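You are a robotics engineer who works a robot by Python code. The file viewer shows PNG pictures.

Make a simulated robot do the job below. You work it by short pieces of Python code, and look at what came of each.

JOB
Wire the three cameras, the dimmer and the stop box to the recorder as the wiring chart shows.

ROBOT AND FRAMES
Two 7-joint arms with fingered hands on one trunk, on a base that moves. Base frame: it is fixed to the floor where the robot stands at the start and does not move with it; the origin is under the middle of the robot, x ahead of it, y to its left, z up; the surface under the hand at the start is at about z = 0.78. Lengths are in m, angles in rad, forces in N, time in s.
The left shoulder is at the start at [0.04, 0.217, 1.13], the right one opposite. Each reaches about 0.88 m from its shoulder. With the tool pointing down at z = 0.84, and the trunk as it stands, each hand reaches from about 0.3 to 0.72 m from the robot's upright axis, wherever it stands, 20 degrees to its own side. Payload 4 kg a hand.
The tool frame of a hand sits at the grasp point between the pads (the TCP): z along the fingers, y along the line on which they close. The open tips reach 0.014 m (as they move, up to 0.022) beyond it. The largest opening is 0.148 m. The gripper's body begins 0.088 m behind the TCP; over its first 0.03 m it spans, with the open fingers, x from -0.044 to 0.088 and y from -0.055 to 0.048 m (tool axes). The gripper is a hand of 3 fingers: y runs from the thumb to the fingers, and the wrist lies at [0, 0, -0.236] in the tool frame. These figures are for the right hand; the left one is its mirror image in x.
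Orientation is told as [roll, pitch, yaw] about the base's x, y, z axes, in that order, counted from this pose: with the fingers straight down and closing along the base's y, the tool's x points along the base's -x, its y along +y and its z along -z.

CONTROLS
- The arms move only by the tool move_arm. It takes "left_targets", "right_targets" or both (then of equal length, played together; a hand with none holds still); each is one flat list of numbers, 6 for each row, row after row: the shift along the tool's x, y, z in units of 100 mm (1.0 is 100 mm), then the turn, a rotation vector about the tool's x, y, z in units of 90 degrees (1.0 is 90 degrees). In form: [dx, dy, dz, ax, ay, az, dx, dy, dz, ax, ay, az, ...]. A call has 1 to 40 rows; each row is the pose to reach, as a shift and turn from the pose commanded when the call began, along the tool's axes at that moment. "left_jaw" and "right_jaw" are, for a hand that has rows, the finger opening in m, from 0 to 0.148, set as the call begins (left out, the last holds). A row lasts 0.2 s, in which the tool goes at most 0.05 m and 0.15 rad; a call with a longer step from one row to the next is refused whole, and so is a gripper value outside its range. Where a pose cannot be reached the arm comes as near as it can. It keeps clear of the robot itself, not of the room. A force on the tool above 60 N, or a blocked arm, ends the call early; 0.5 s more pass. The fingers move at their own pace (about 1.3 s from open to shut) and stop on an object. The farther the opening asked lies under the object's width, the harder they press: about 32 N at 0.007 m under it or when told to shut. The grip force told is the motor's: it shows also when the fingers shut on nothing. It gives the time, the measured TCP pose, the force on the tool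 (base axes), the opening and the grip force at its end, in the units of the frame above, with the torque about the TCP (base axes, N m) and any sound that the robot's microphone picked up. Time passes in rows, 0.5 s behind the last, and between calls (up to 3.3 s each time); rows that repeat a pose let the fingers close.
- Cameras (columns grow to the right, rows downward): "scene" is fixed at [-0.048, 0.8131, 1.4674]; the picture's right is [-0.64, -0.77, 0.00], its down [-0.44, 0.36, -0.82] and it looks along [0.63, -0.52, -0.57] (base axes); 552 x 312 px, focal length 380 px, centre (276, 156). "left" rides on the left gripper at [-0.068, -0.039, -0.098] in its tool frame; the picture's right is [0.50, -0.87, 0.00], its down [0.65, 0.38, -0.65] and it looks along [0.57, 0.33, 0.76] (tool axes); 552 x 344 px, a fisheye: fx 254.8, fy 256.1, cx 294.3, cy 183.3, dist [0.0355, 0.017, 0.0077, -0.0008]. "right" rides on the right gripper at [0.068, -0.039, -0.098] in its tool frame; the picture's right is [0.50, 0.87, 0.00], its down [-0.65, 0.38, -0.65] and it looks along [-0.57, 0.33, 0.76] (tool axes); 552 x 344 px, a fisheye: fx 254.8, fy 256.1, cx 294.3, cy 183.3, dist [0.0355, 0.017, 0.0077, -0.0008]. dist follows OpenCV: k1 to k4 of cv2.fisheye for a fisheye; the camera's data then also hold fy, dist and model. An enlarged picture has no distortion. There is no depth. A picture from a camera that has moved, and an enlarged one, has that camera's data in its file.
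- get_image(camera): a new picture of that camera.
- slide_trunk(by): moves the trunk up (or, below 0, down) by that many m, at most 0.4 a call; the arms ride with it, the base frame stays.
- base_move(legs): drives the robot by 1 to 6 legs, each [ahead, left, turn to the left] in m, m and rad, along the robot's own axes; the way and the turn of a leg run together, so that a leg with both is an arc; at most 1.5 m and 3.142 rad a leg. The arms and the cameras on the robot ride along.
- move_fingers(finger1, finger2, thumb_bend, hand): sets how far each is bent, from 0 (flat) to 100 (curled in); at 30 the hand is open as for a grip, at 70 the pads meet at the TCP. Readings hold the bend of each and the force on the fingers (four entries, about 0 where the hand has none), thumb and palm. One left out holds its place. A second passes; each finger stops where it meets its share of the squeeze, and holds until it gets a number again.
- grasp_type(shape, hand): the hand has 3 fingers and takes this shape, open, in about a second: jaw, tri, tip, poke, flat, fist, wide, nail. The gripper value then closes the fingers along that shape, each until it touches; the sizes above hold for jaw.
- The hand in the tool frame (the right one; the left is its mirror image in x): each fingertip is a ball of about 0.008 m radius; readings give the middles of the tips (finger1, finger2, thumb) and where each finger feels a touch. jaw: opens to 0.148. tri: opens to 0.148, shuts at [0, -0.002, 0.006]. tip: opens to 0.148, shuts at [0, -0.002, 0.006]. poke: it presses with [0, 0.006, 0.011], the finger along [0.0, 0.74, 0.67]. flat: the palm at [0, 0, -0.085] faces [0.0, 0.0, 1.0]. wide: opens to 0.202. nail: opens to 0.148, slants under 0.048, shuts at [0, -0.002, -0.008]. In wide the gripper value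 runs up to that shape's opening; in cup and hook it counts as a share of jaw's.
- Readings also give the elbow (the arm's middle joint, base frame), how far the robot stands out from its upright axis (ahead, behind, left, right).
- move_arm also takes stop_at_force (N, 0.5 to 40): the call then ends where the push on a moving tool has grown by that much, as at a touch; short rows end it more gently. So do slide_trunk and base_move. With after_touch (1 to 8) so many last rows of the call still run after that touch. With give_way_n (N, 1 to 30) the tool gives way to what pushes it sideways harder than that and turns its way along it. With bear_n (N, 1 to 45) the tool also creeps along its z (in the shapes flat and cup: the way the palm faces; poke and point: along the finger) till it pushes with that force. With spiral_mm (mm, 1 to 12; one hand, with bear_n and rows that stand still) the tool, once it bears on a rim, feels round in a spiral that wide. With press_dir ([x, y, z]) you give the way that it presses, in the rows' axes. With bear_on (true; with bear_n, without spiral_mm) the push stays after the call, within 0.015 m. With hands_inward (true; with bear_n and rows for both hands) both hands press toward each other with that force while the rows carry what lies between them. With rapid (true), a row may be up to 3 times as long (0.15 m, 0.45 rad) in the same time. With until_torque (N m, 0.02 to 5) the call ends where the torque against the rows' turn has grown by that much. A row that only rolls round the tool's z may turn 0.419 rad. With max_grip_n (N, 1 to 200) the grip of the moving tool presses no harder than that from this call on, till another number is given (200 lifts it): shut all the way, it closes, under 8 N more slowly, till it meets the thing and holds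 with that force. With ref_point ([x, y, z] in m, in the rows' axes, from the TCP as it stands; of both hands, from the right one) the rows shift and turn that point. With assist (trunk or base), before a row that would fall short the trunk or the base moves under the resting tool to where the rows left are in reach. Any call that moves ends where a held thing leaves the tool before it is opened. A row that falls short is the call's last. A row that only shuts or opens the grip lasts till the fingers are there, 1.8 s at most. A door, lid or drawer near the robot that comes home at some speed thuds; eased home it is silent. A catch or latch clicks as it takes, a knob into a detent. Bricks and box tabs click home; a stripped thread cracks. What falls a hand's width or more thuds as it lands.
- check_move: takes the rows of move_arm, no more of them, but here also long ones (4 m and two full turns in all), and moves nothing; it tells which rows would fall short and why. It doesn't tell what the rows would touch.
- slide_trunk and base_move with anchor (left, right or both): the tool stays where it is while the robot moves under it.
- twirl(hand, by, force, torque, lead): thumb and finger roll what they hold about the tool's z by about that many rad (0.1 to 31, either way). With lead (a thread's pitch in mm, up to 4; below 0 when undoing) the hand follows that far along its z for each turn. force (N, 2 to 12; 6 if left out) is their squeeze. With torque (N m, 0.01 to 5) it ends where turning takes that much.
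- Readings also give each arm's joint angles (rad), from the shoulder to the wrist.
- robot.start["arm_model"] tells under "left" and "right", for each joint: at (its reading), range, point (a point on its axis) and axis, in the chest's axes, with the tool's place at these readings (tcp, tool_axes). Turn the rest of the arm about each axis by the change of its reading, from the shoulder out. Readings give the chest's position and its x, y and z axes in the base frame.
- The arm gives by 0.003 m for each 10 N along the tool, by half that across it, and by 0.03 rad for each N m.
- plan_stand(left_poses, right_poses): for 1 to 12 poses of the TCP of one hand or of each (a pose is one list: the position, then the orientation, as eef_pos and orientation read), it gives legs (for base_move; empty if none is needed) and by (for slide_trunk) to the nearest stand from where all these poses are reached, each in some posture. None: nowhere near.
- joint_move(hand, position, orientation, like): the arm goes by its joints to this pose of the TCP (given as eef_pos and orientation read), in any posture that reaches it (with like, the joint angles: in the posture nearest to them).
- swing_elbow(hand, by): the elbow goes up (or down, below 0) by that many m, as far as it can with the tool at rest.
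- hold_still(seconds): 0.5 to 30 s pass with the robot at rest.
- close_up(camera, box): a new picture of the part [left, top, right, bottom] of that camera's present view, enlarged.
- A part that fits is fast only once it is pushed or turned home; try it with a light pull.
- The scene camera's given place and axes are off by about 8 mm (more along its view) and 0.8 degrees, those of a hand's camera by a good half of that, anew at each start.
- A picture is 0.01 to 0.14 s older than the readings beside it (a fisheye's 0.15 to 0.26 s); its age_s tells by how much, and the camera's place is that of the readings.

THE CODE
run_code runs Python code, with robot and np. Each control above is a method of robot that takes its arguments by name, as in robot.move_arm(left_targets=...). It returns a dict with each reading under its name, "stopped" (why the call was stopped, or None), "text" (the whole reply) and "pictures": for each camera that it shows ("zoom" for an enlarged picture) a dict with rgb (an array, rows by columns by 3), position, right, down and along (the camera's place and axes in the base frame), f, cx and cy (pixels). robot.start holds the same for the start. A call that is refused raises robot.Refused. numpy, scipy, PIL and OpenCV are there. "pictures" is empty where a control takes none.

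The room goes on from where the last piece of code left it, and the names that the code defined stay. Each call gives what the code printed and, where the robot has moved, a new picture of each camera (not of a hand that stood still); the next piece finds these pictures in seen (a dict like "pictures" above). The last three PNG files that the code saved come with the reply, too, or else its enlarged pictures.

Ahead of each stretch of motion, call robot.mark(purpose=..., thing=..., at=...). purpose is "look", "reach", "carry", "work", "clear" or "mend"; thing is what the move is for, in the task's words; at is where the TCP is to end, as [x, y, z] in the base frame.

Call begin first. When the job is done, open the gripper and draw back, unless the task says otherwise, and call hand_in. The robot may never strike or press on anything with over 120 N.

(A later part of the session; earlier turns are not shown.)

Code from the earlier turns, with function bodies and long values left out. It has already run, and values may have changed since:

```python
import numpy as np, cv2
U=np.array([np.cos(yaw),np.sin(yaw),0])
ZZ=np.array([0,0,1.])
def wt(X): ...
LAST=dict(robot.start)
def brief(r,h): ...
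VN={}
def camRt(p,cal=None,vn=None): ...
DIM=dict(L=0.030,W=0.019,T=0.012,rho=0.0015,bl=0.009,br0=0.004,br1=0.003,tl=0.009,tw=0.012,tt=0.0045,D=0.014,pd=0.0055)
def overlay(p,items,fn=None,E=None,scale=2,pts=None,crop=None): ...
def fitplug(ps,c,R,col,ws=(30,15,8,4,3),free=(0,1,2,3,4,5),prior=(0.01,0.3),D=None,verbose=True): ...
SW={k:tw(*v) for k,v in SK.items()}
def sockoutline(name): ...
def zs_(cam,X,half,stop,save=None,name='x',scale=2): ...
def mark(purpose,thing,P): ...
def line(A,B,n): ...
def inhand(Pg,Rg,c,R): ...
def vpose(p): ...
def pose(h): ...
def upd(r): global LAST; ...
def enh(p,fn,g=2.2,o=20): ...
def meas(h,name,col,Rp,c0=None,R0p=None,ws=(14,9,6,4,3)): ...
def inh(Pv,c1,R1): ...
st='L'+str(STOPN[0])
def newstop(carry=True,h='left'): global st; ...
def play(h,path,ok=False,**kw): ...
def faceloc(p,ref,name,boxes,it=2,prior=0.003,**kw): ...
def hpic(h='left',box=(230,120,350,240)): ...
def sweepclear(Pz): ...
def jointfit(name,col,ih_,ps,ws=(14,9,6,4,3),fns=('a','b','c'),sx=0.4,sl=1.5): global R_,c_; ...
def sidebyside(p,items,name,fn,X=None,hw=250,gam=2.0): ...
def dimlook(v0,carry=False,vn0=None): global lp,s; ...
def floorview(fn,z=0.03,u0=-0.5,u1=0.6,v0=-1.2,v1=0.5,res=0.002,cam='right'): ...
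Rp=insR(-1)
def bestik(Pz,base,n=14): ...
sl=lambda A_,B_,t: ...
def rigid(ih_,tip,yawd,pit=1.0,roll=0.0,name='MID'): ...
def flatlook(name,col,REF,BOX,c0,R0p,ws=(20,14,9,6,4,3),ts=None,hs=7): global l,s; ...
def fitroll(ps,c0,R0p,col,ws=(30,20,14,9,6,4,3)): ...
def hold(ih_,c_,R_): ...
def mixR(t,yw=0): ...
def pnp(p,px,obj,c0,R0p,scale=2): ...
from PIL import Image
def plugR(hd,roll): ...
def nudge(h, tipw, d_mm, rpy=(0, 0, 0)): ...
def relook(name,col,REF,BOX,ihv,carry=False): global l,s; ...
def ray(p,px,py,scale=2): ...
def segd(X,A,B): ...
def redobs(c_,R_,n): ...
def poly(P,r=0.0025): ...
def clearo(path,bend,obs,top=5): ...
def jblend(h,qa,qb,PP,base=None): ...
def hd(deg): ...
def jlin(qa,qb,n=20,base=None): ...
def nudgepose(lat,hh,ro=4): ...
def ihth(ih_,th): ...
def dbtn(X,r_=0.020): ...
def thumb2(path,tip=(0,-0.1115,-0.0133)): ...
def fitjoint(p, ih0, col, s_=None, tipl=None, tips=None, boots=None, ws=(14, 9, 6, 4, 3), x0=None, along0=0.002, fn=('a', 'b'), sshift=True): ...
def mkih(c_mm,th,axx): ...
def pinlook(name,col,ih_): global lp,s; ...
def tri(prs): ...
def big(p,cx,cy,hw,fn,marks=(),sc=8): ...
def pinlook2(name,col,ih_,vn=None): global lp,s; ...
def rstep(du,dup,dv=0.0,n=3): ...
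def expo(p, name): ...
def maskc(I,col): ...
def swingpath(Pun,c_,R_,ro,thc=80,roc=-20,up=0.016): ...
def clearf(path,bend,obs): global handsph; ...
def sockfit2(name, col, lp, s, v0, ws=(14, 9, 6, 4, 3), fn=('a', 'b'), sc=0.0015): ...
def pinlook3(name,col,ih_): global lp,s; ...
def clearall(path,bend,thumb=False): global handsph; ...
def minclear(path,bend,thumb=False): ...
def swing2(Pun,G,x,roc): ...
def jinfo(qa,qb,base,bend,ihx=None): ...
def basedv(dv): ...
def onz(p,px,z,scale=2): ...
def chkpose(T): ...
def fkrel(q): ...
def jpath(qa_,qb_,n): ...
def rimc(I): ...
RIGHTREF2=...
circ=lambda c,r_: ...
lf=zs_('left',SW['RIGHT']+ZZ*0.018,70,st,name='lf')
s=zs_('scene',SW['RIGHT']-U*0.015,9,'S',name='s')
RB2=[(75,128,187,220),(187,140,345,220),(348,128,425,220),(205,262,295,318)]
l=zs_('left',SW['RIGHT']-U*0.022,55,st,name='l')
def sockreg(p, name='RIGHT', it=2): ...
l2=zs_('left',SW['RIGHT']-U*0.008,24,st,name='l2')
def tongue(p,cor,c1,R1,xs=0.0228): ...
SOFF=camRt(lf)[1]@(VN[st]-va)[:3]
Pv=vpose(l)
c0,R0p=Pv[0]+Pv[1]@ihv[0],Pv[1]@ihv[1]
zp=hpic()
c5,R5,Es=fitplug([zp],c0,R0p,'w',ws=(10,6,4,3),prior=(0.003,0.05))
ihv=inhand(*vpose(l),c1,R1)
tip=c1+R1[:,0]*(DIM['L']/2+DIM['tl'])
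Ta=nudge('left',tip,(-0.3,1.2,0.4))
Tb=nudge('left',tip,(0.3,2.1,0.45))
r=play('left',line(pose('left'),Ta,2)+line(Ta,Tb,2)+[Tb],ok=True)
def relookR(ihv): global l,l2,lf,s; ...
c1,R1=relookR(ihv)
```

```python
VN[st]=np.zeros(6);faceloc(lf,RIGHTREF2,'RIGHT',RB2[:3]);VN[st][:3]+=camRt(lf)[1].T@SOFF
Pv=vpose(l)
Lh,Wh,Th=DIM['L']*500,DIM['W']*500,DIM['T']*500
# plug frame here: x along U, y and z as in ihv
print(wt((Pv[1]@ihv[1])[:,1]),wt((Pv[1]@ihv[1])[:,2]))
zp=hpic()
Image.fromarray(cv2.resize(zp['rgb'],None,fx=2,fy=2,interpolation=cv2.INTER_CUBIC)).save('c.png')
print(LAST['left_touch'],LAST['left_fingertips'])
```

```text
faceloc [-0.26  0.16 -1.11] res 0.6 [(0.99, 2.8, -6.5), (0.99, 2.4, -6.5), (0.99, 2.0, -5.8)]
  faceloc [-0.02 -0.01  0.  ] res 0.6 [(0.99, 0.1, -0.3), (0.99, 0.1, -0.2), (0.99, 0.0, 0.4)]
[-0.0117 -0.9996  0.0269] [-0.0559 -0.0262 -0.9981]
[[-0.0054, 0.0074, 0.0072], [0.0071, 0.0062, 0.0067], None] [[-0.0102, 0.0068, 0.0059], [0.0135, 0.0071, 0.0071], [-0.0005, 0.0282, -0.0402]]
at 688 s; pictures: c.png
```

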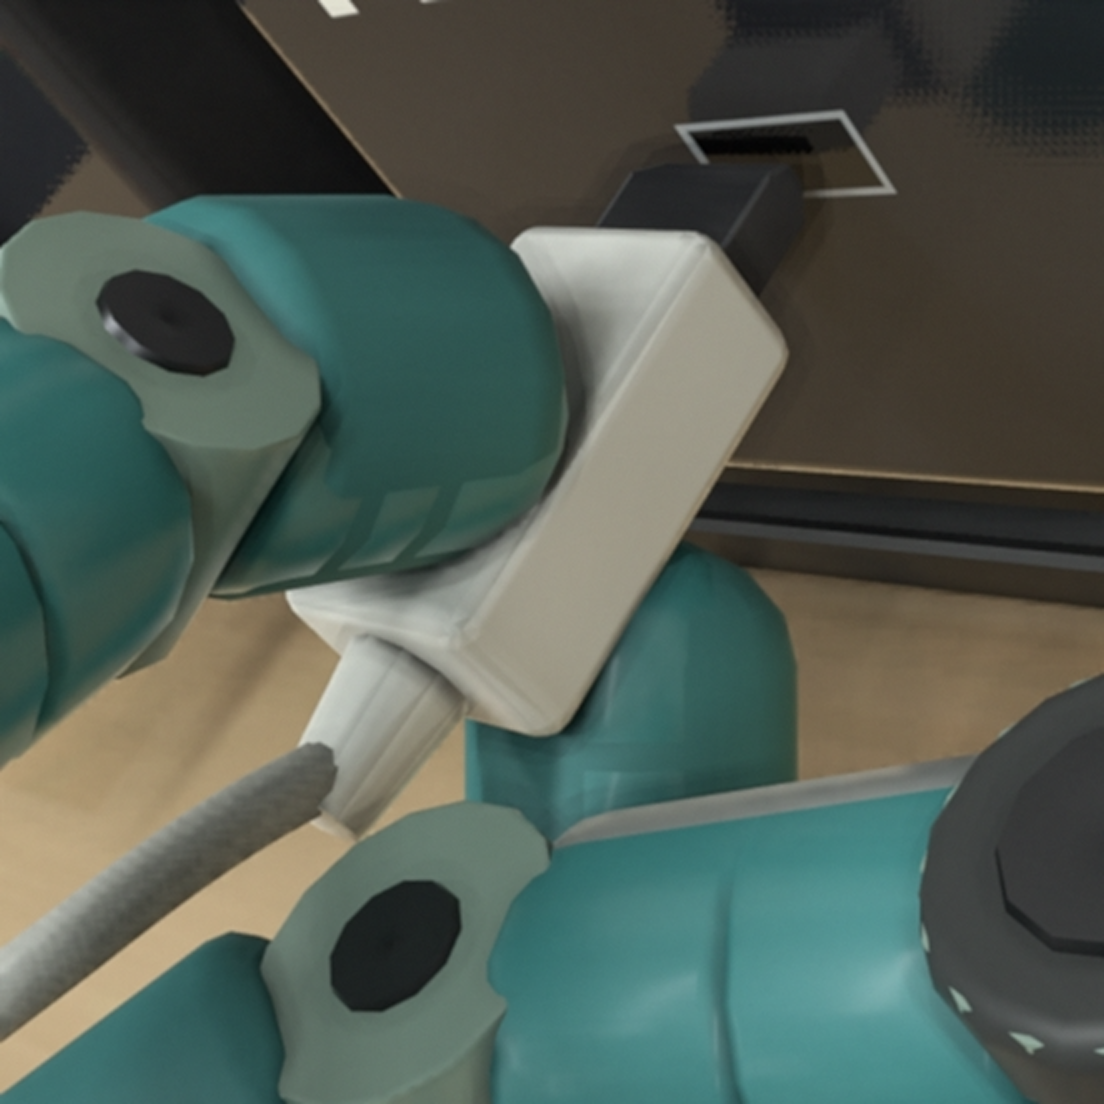

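```python
px=[(704,240),(785,352),(556,732),(462,642)]
obj=[(Lh-.6,Wh-.6,-Th+.6),(Lh-.6,Wh-.6,Th-.6),(-Lh+.6,Wh-.6,Th-.6),(-Lh+.6,Wh-.6,-Th+.6)]
c5,R5=pnp(zp,px,obj,Pv[0]+Pv[1]@(ihv[0]+np.array([0.002,0.003,0])),Pv[1]@ihv[1])
c5,R5,Es=fitplug([zp],c5,R5,'w',ws=(8,5,3))
overlay(zp,[(c5,R5,'w')],'c',E=Es[0],scale=2);ih5=inh(Pv,c5,R5)
c1,R1=meas('left','RIGHT','w',Rp,c5,R5,ws=(6,4,3))
tongue(l2,[(376,538),(622,540),(685,622)],c1,R1,DIM['L']/2+0.0071)
```

```text
pnp res 1.0
  fit n [162] med px 0.27 sd(mm,deg) [0.04 0.08 0.07 0.3  0.19 0.22]
  in hand mm [ 1.2  6.8 13.5] axis [-0.086 -0.626  0.775] thick [ 0.995 -0.021  0.093]
  touch [array([-4.7,  3.2, -7.2]), array([-5.4,  5. ,  5.2]), None] tips [array([ -4.9,   4.3, -12.1]), array([-6.2,  4.3, 11.6]), array([-54.9,  16.9,  -7.2])]
   slide -1.08 mm, scene med 0.87 px
   slide 0.02 mm, scene med 0.89 px
  fit n [163, 85] med px 0.34 sd(mm,deg) [0.02 0.04 0.03 0.23 0.09 0.11]
tip - socket (u,v,z) mm [-1.14  3.38  0.41]  roll/pitch/yaw deg [ 3.7 -2.4 -0.4]
  vis [ 0.6886 -0.4035  0.8346] read [ 0.6903 -0.4038  0.8355]
  in hand mm [ 1.   6.8 13.3] axis [-0.083 -0.622  0.779] thick [ 0.996 -0.023  0.089]
  touch in plug [array([-4.6,  3.1, -7. ]), array([-5.3,  4.8,  5.5]), None]
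  corners - socket mm [[-3.49, 9.17, 2.71], [-3.55, -2.49, 1.94], [-3.39, -2.56, -2.09]]
  w 11.68 h 4.04 roll 3.8 mid [-3.44  3.31  0.31]
at 688 s; pictures: c.png, a.png, b.png
```

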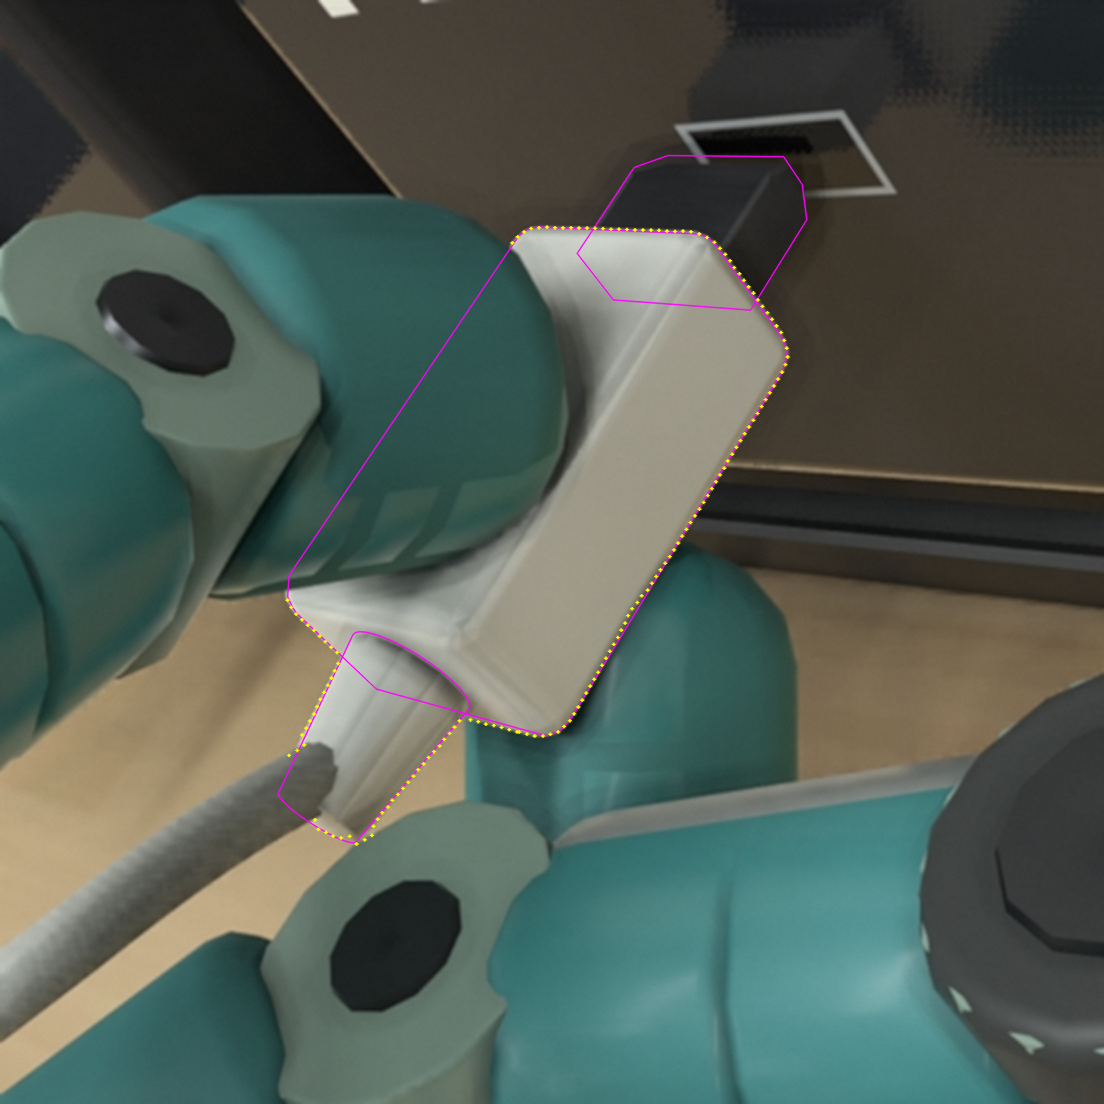

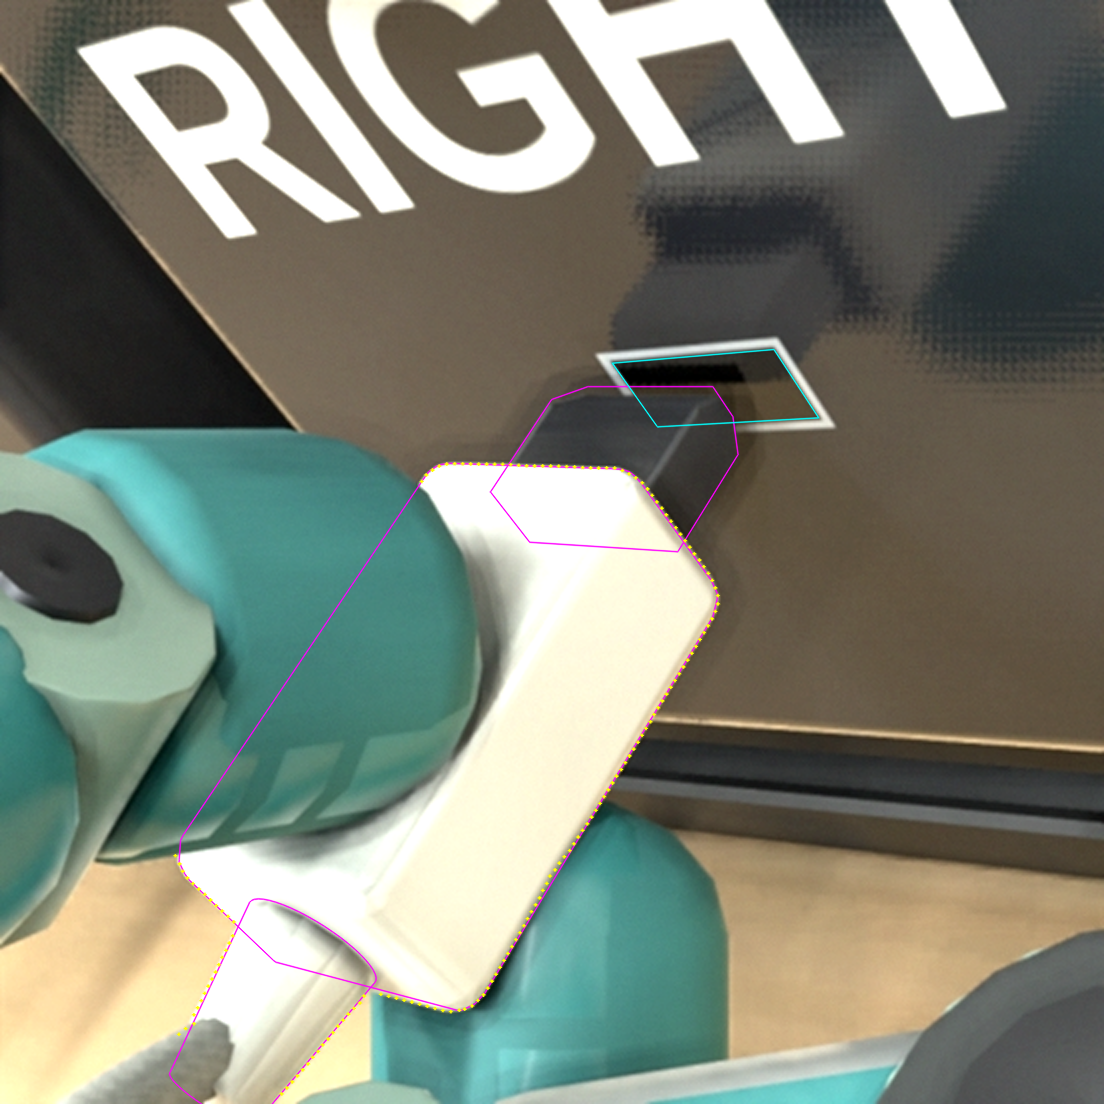

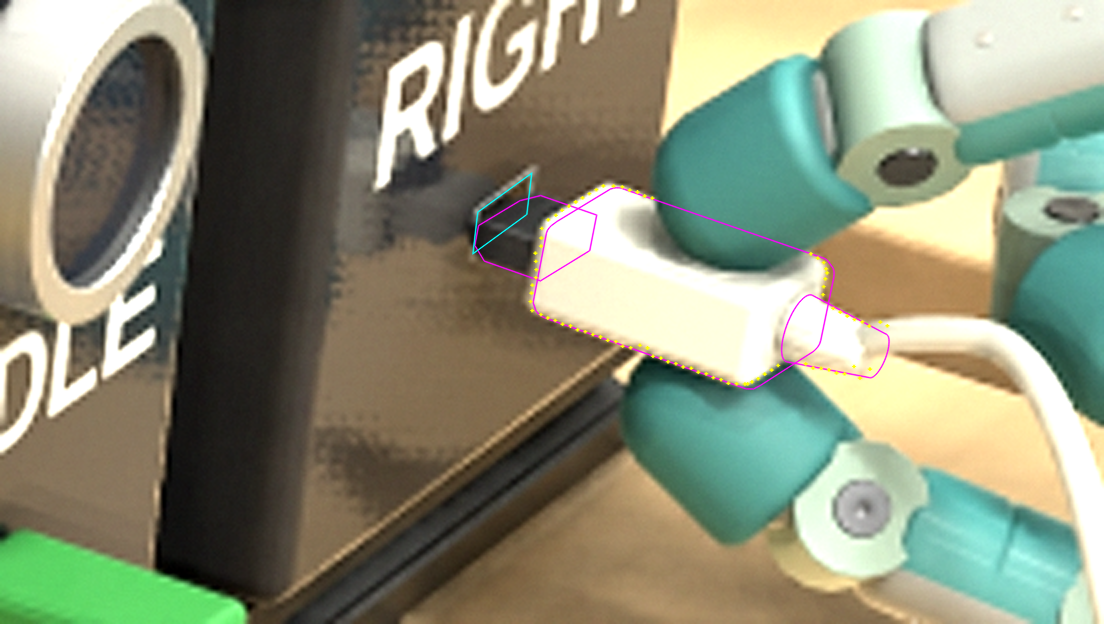

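```python
ihv=inhand(*vpose(l),c1,R1)
tip=c1+R1[:,0]*(DIM['L']/2+DIM['tl'])
Ta=nudge('left',tip,(-0.8,-1.5,0.0),(-1.8,1.8,0.1));Tb=nudge('left',tip,(-0.2,-3.5,-0.2),(-3.8,3.8,0.3))
mark('mend','white plug',Tb[0])
r=play('left',line(pose('left'),Ta,2)+line(Ta,Tb,2)+[Tb]*2,ok=True)
print(r.get('heard'),r.get('left_mean force'))
c1,R1=relookR(ihv)
```

```text
t 689.3 stopped None | uvz [ 0.6897 -0.4088  0.8394] F(uvz) [0.2 0.1 0.3] T [ 0.   -0.04 -0.01] w 0.037 gf 10.0
   q [0.841, 0.293, -1.173, 1.358, 0.278, -2.33, -2.265] elb [ 0.375 -0.307  0.898] bend [67.0, 66.0, 100.0] ff [9.9, 10.0, 0.1, 0.0, 0.1, 0.0] tips [[-0.0102, 0.0068, 0.0059], [0.0127, 0.0068, 0.0079], [-0.0005, 0.0282, -0.0402]]
   > left joints allow a turn about the tool's z of: [1.396, -4.014]
   err mm(uvz) [-0.5 -1.4  1.2] deg [-0.03  0.06  0.42] rows 6
None [0.11, 0.27, -0.23]
  faceloc [-1.56  0.95  1.65] res 0.5 [(0.93, 18.0, 2.3), (0.97, 14.8, 1.5), (0.99, 12.5, 2.2)]
  faceloc [-0.   -0.   -0.02] res 0.4 [(0.94, 0.0, 0.2), (0.99, -0.1, -0.1), (0.99, 0.0, -0.3)]
  fit n [165] med px 0.32 sd(mm,deg) [0.05 0.09 0.07 0.32 0.17 0.19]
   slide -0.76 mm, scene med 0.81 px
   slide -0.00 mm, scene med 0.80 px
  fit n [165, 89] med px 0.37 sd(mm,deg) [0.03 0.03 0.03 0.3  0.1  0.11]
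tip - socket (u,v,z) mm [-0.28 -0.65  1.12]  roll/pitch/yaw deg [0.6 1.9 0. ]
  vis [ 0.6884 -0.408   0.8377] read [ 0.6897 -0.4088  0.8394]
  in hand mm [ 0.2  6.2 14.4] axis [-0.083 -0.62   0.78 ] thick [ 0.996 -0.017  0.093]
  touch in plug [array([-5.4,  3.9, -5.7]), array([-7.1,  4.2,  6.2]), None]
at 689 s; pictures: scene, left, a.png, b.png, c.png
```

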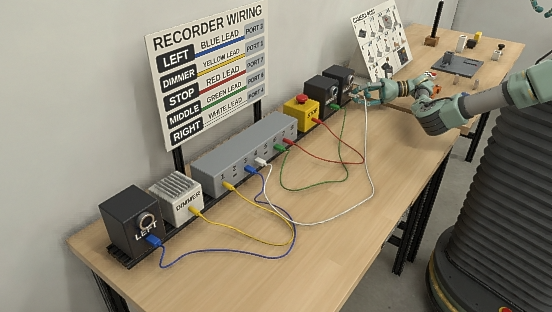

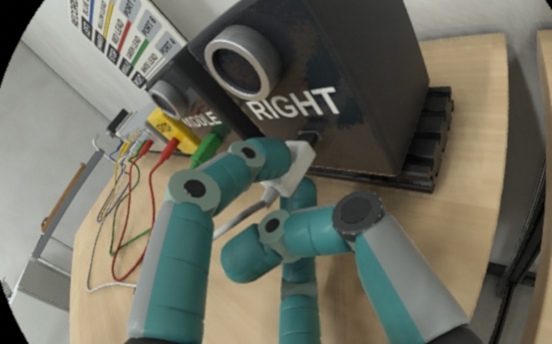

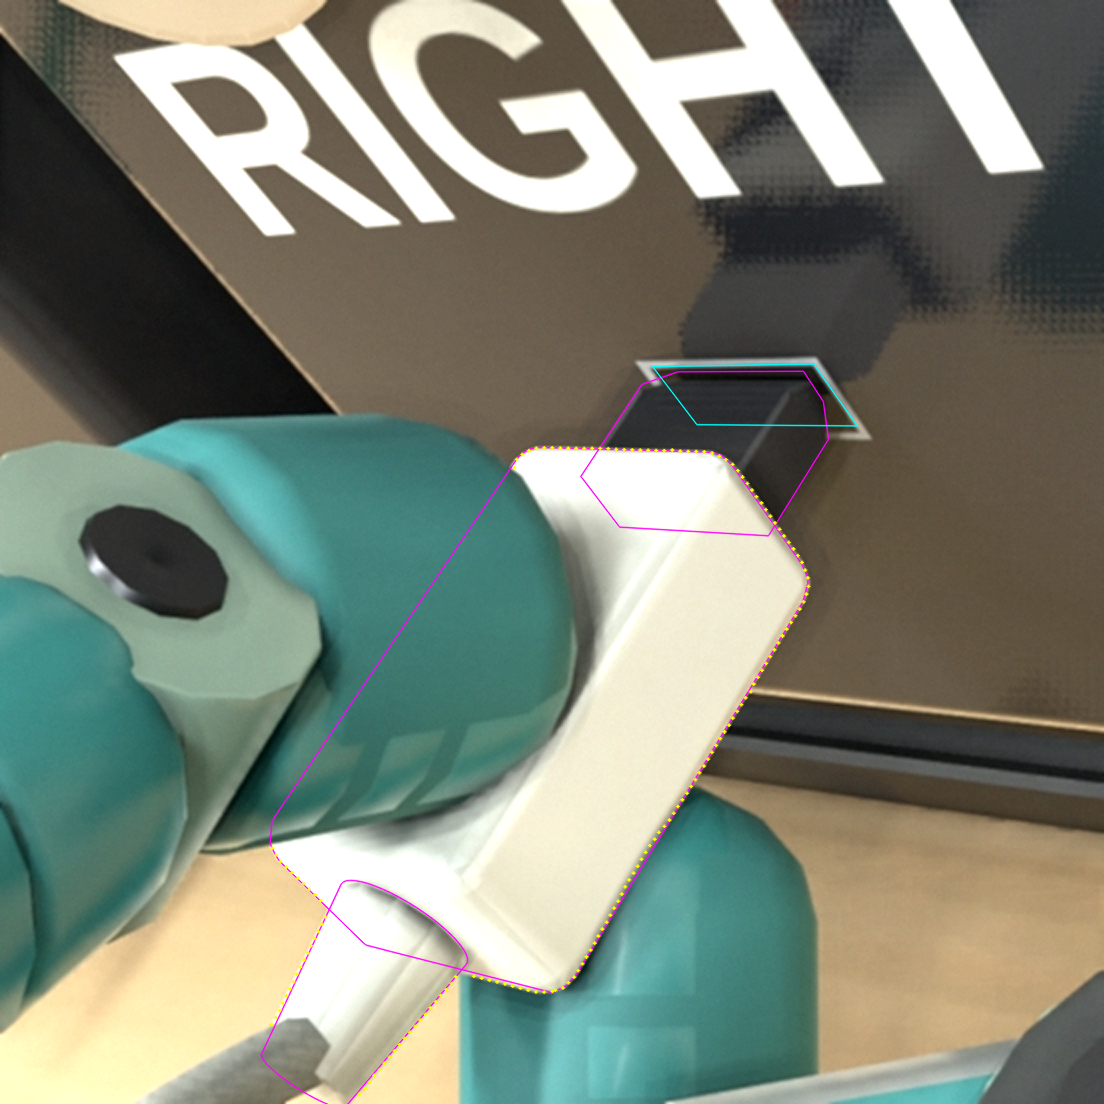

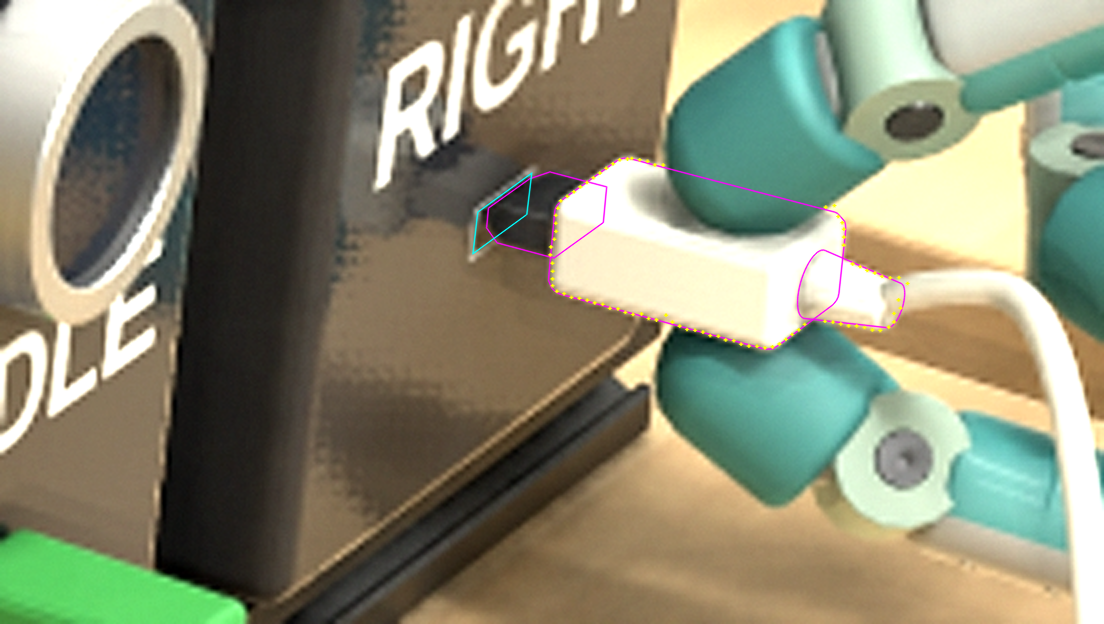

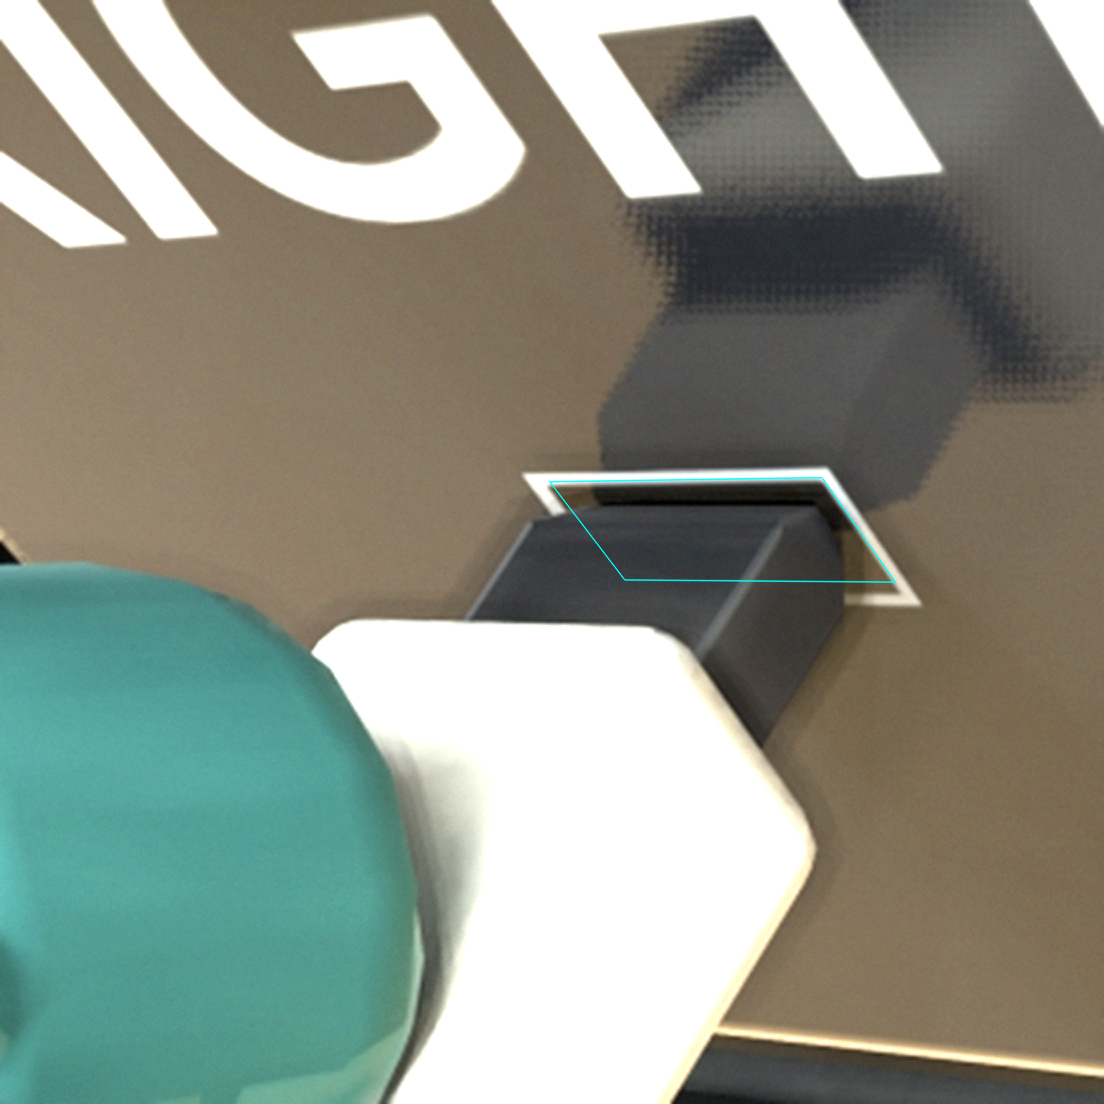

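```python
ihv=inhand(*vpose(l),c1,R1)
tip=c1+R1[:,0]*(DIM['L']/2+DIM['tl'])
Ta=nudge('left',tip,(0.6,0.35,-0.85));Tb=nudge('left',tip,(3.2,0.4,-0.95))
mark('work','white plug',Tb[0])
r=play('left',[Ta]+line(Ta,Tb,3)+[Tb]*2,ok=True)
print(r.get('heard'),r.get('left_mean force'))
c1,R1=relookR(ihv)
```

```text
t 691.1 stopped None | uvz [ 0.6928 -0.4077  0.8387] F(uvz) [-0.   0.3  0.3] T [-0.01  0.    0.  ] w 0.0358 gf 4.7
   q [0.85, 0.291, -1.18, 1.34, 0.276, -2.313, -2.265] elb [ 0.374 -0.307  0.897] bend [68.0, 64.0, 100.0] ff [4.0, 4.3, 0.1, 0.0, 0.0, 0.0] tips [[-0.0079, 0.0075, 0.0055], [0.014, 0.0087, 0.0087], [-0.0005, 0.0282, -0.0402]]
   > left joints allow a turn about the tool's z of: [1.396, -4.538]
   err mm(uvz) [-0.1  0.7  0.2] deg [ 0.17  0.07 -0.03] rows 6
None [-1.94, -0.71, 0.01]
  faceloc [-0.41 -0.16  0.21] res 0.9 [(0.92, 2.9, -1.0), (0.99, 2.0, -0.8), (0.99, 1.3, 0.0)]
  faceloc [-0.02 -0.02  0.01] res 0.7 [(0.92, 0.1, -0.4), (0.99, 0.0, -0.1), (0.99, -0.0, 0.5)]
  fit n [179] med px 0.30 sd(mm,deg) [0.04 0.07 0.06 0.31 0.18 0.19]
   slide 1.72 mm, scene med 2.47 px
   slide 0.09 mm, scene med 2.48 px
  fit n [183, 58] med px 0.39 sd(mm,deg) [0.03 0.05 0.04 0.32 0.13 0.13]
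tip - socket (u,v,z) mm [ 3.16  2.15 -1.67]  roll/pitch/yaw deg [-0.   2.3  3.8]
  vis [ 0.6931 -0.4068  0.8354] read [ 0.6928 -0.4077  0.8387]
  in hand mm [ 0.6  7.1 13.5] axis [-0.077 -0.568  0.819] thick [ 0.997 -0.022  0.079]
  touch in plug [array([-4.5,  0.4, -3.2]), array([-5.1,  1.3,  7.8]), None]
at 691 s; pictures: scene, left, a.png, b.png, c.png
```

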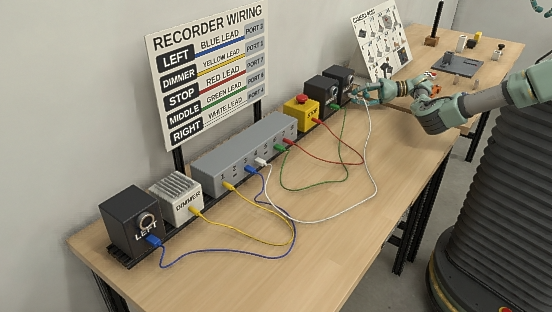

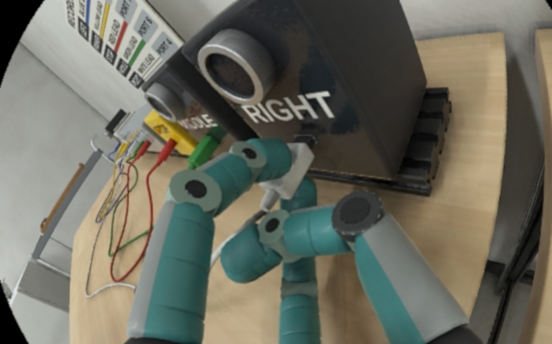

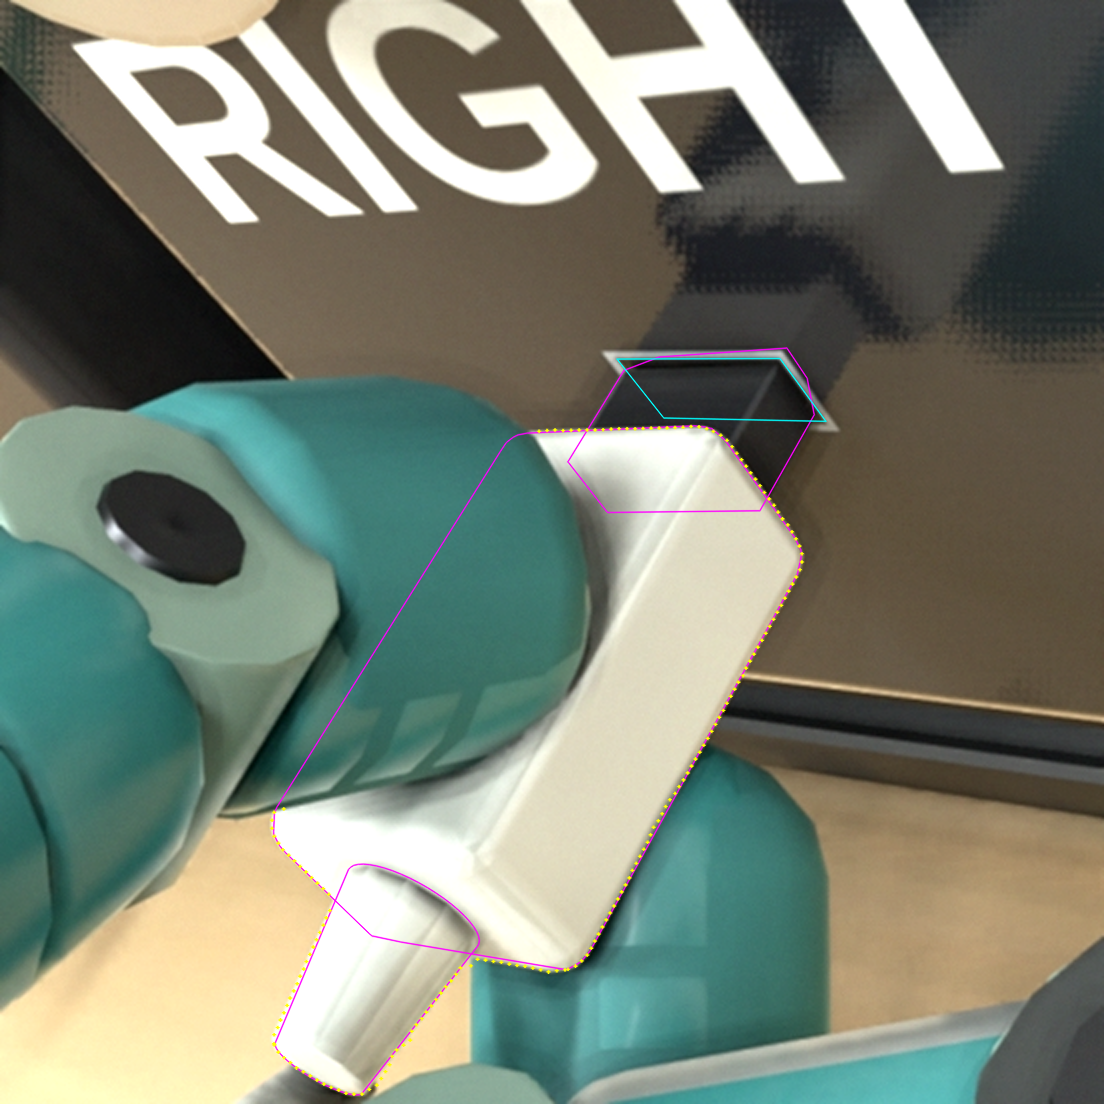

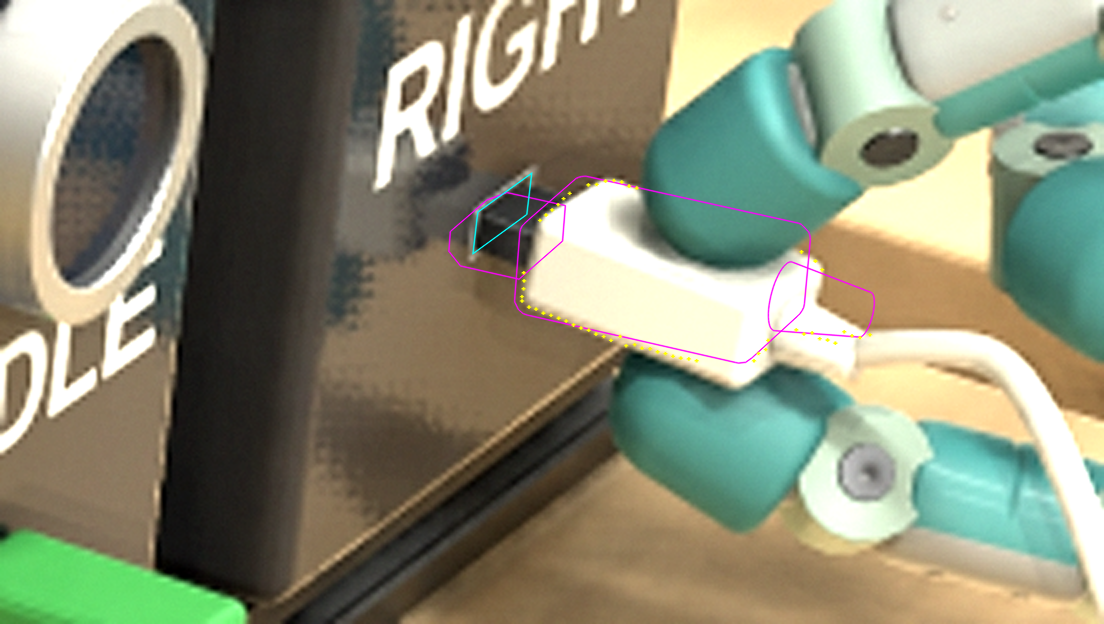

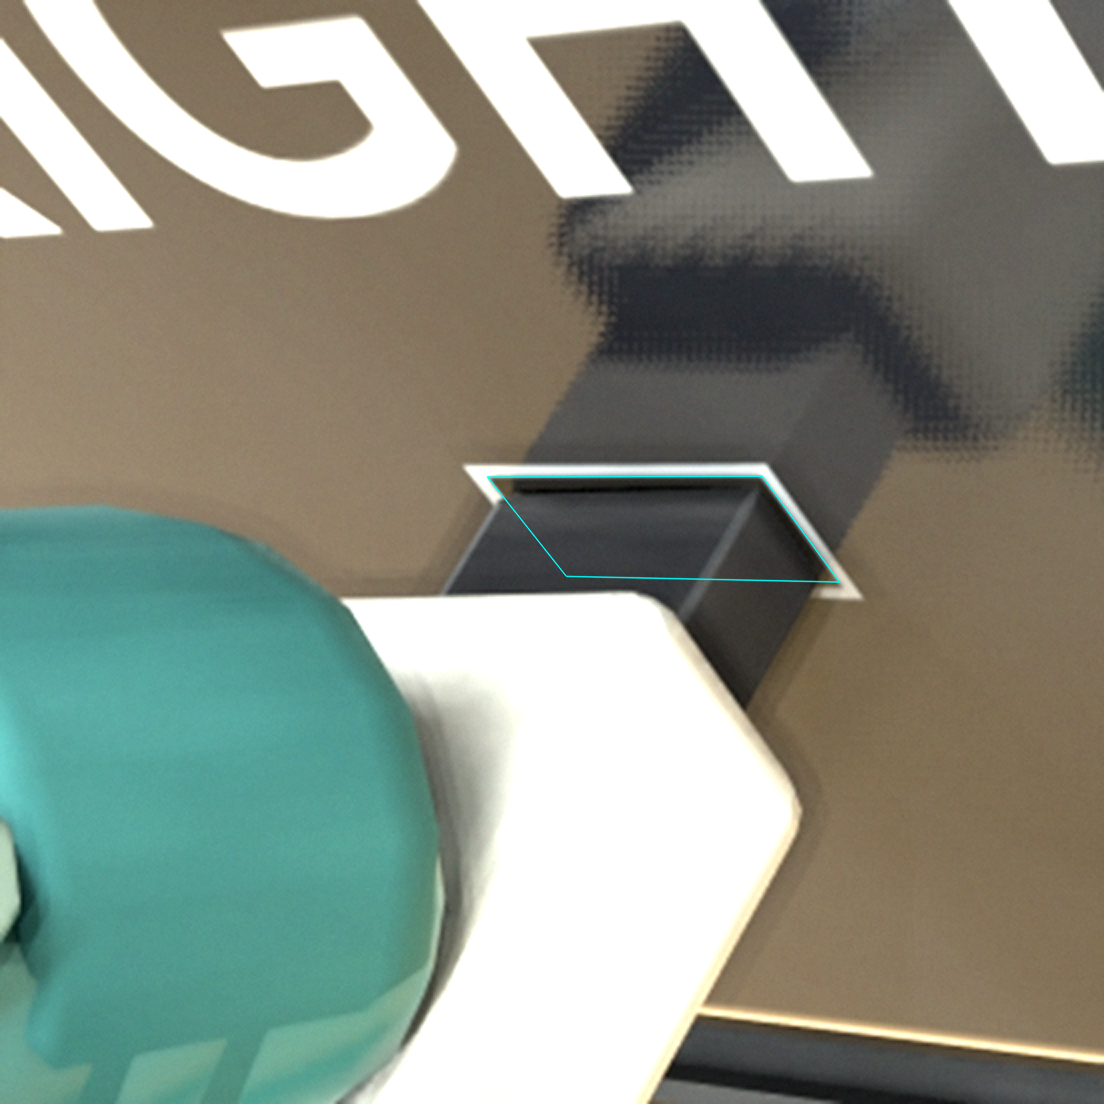

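```python
g=robot.get_image(camera='left');print(g['text'])
newstop(False,'left');lf=zs_('left',SW['RIGHT']+ZZ*0.018,70,st,name='lf');faceloc(lf,RIGHTREF2,'RIGHT',RB2[:3]);VN[st][:3]+=camRt(lf)[1].T@SOFF
l=zs_('left',SW['RIGHT']-U*0.016,55,st,name='l');s=zs_('scene',SW['RIGHT']-U*0.015,9,'S',name='s');s['stop']='SR'
zp=hpic()
Image.fromarray(cv2.resize(zp['rgb'],None,fx=2,fy=2,interpolation=cv2.INTER_CUBIC)).save('a.png')
Image.fromarray(cv2.resize(enh(s,None,1.3,5)['rgb'],None,fx=2,fy=2,interpolation=cv2.INTER_CUBIC)).save('b.png')
```

```text
taken
  faceloc [-0.41 -0.16  0.21] res 0.9 [(0.92, 2.9, -1.0), (0.99, 2.0, -0.8), (0.99, 1.3, 0.0)]
  faceloc [-0.02 -0.02  0.01] res 0.7 [(0.92, 0.1, -0.4), (0.99, 0.0, -0.1), (0.99, -0.0, 0.5)]
at 691 s; pictures: a.png, b.png
```

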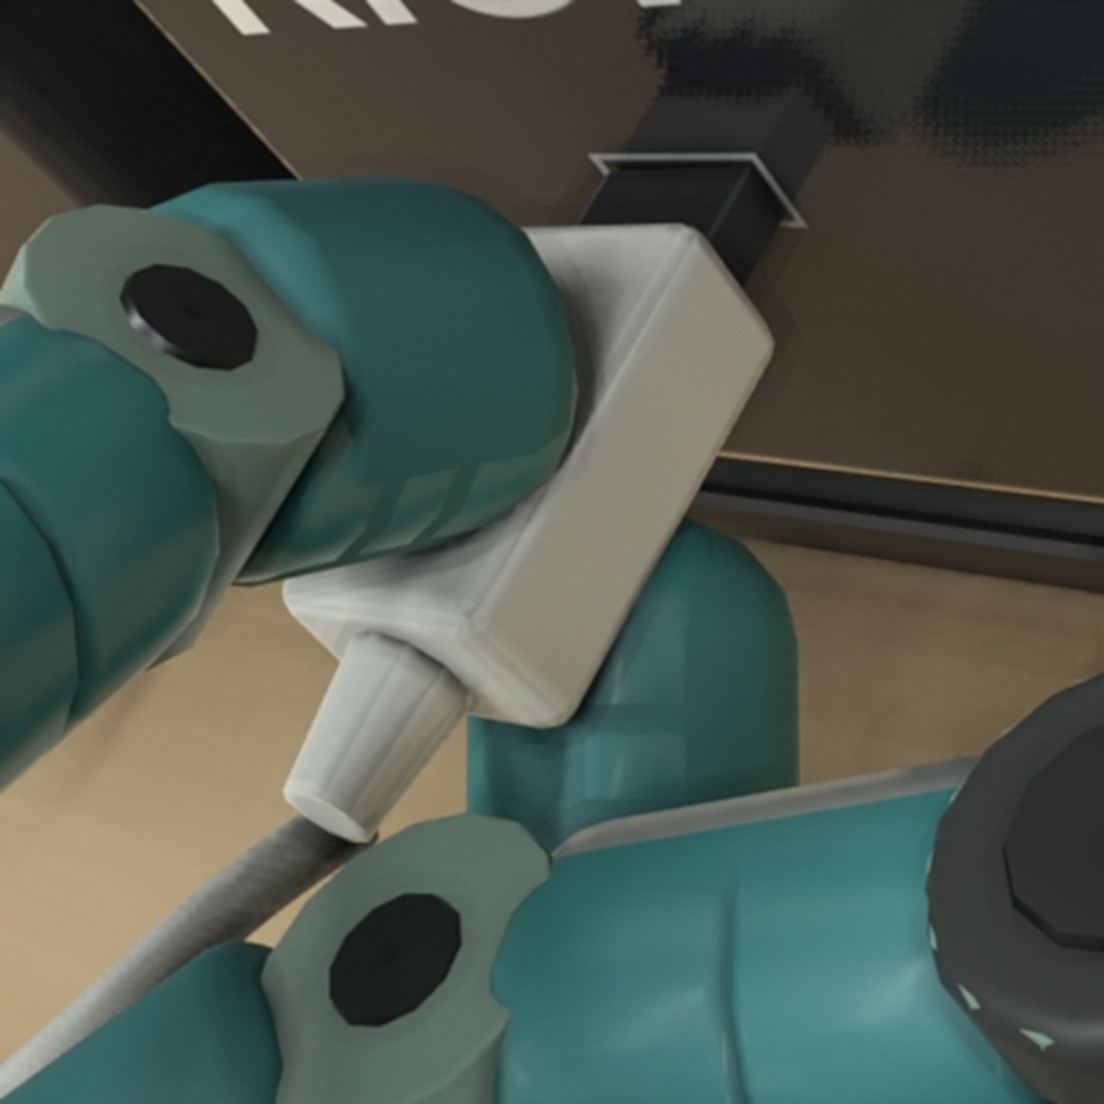

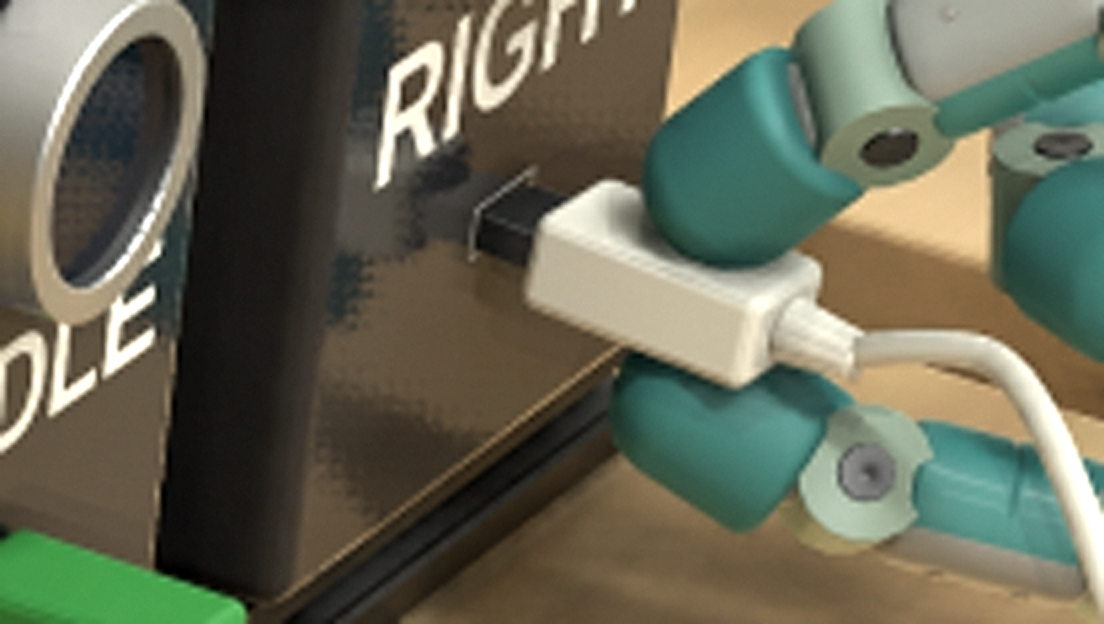

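```python
r=upd(robot.hold_still(seconds=0.5));brief(r,'left');print(r.get('left_mean force'),r.get('left_touch'),r.get('heard'))
newstop(False,'left');lf=zs_('left',SW['RIGHT']+ZZ*0.018,70,st,name='lf');faceloc(lf,RIGHTREF2,'RIGHT',RB2[:3]);VN[st][:3]+=camRt(lf)[1].T@SOFF
l=zs_('left',SW['RIGHT']-U*0.016,55,st,name='l');s=zs_('scene',SW['RIGHT']-U*0.015,9,'S',name='s');s['stop']='SR'
zp=hpic()
Image.fromarray(cv2.resize(zp['rgb'],None,fx=2,fy=2,interpolation=cv2.INTER_CUBIC)).save('a.png')
Image.fromarray(cv2.resize(enh(s,None,1.3,5)['rgb'],None,fx=2,fy=2,interpolation=cv2.INTER_CUBIC)).save('b.png')
```

```text
t 691.8 stopped None | uvz [ 0.6926 -0.4069  0.8396] F(uvz) [-0.8 -0.   0.3] T [0.   0.   0.02] w 0.0344 gf 5.6
   q [0.848, 0.291, -1.178, 1.342, 0.276, -2.314, -2.265] elb [ 0.374 -0.307  0.897] bend [69.0, 64.0, 100.0] ff [6.4, 6.0, 0.1, 0.1, 0.1, 0.0] tips [[-0.0075, 0.0064, 0.0049], [0.0138, 0.0077, 0.009], [0.0001, 0.0281, -0.039]]
[-0.42, -0.14, 0.33] [[-0.0033, 0.0087, 0.0089], [0.0086, 0.0074, 0.0088], None] None
  faceloc [ 0.03  1.45 -0.17] res 0.6 [(0.92, 7.0, -1.0), (0.99, 7.1, -0.8), (0.99, 7.1, -0.3)]
  faceloc [ 0.01  0.02 -0.01] res 0.6 [(0.92, -0.0, -0.3), (0.99, 0.0, -0.1), (0.99, 0.0, 0.4)]
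at 692 s; pictures: scene, a.png, b.png
```

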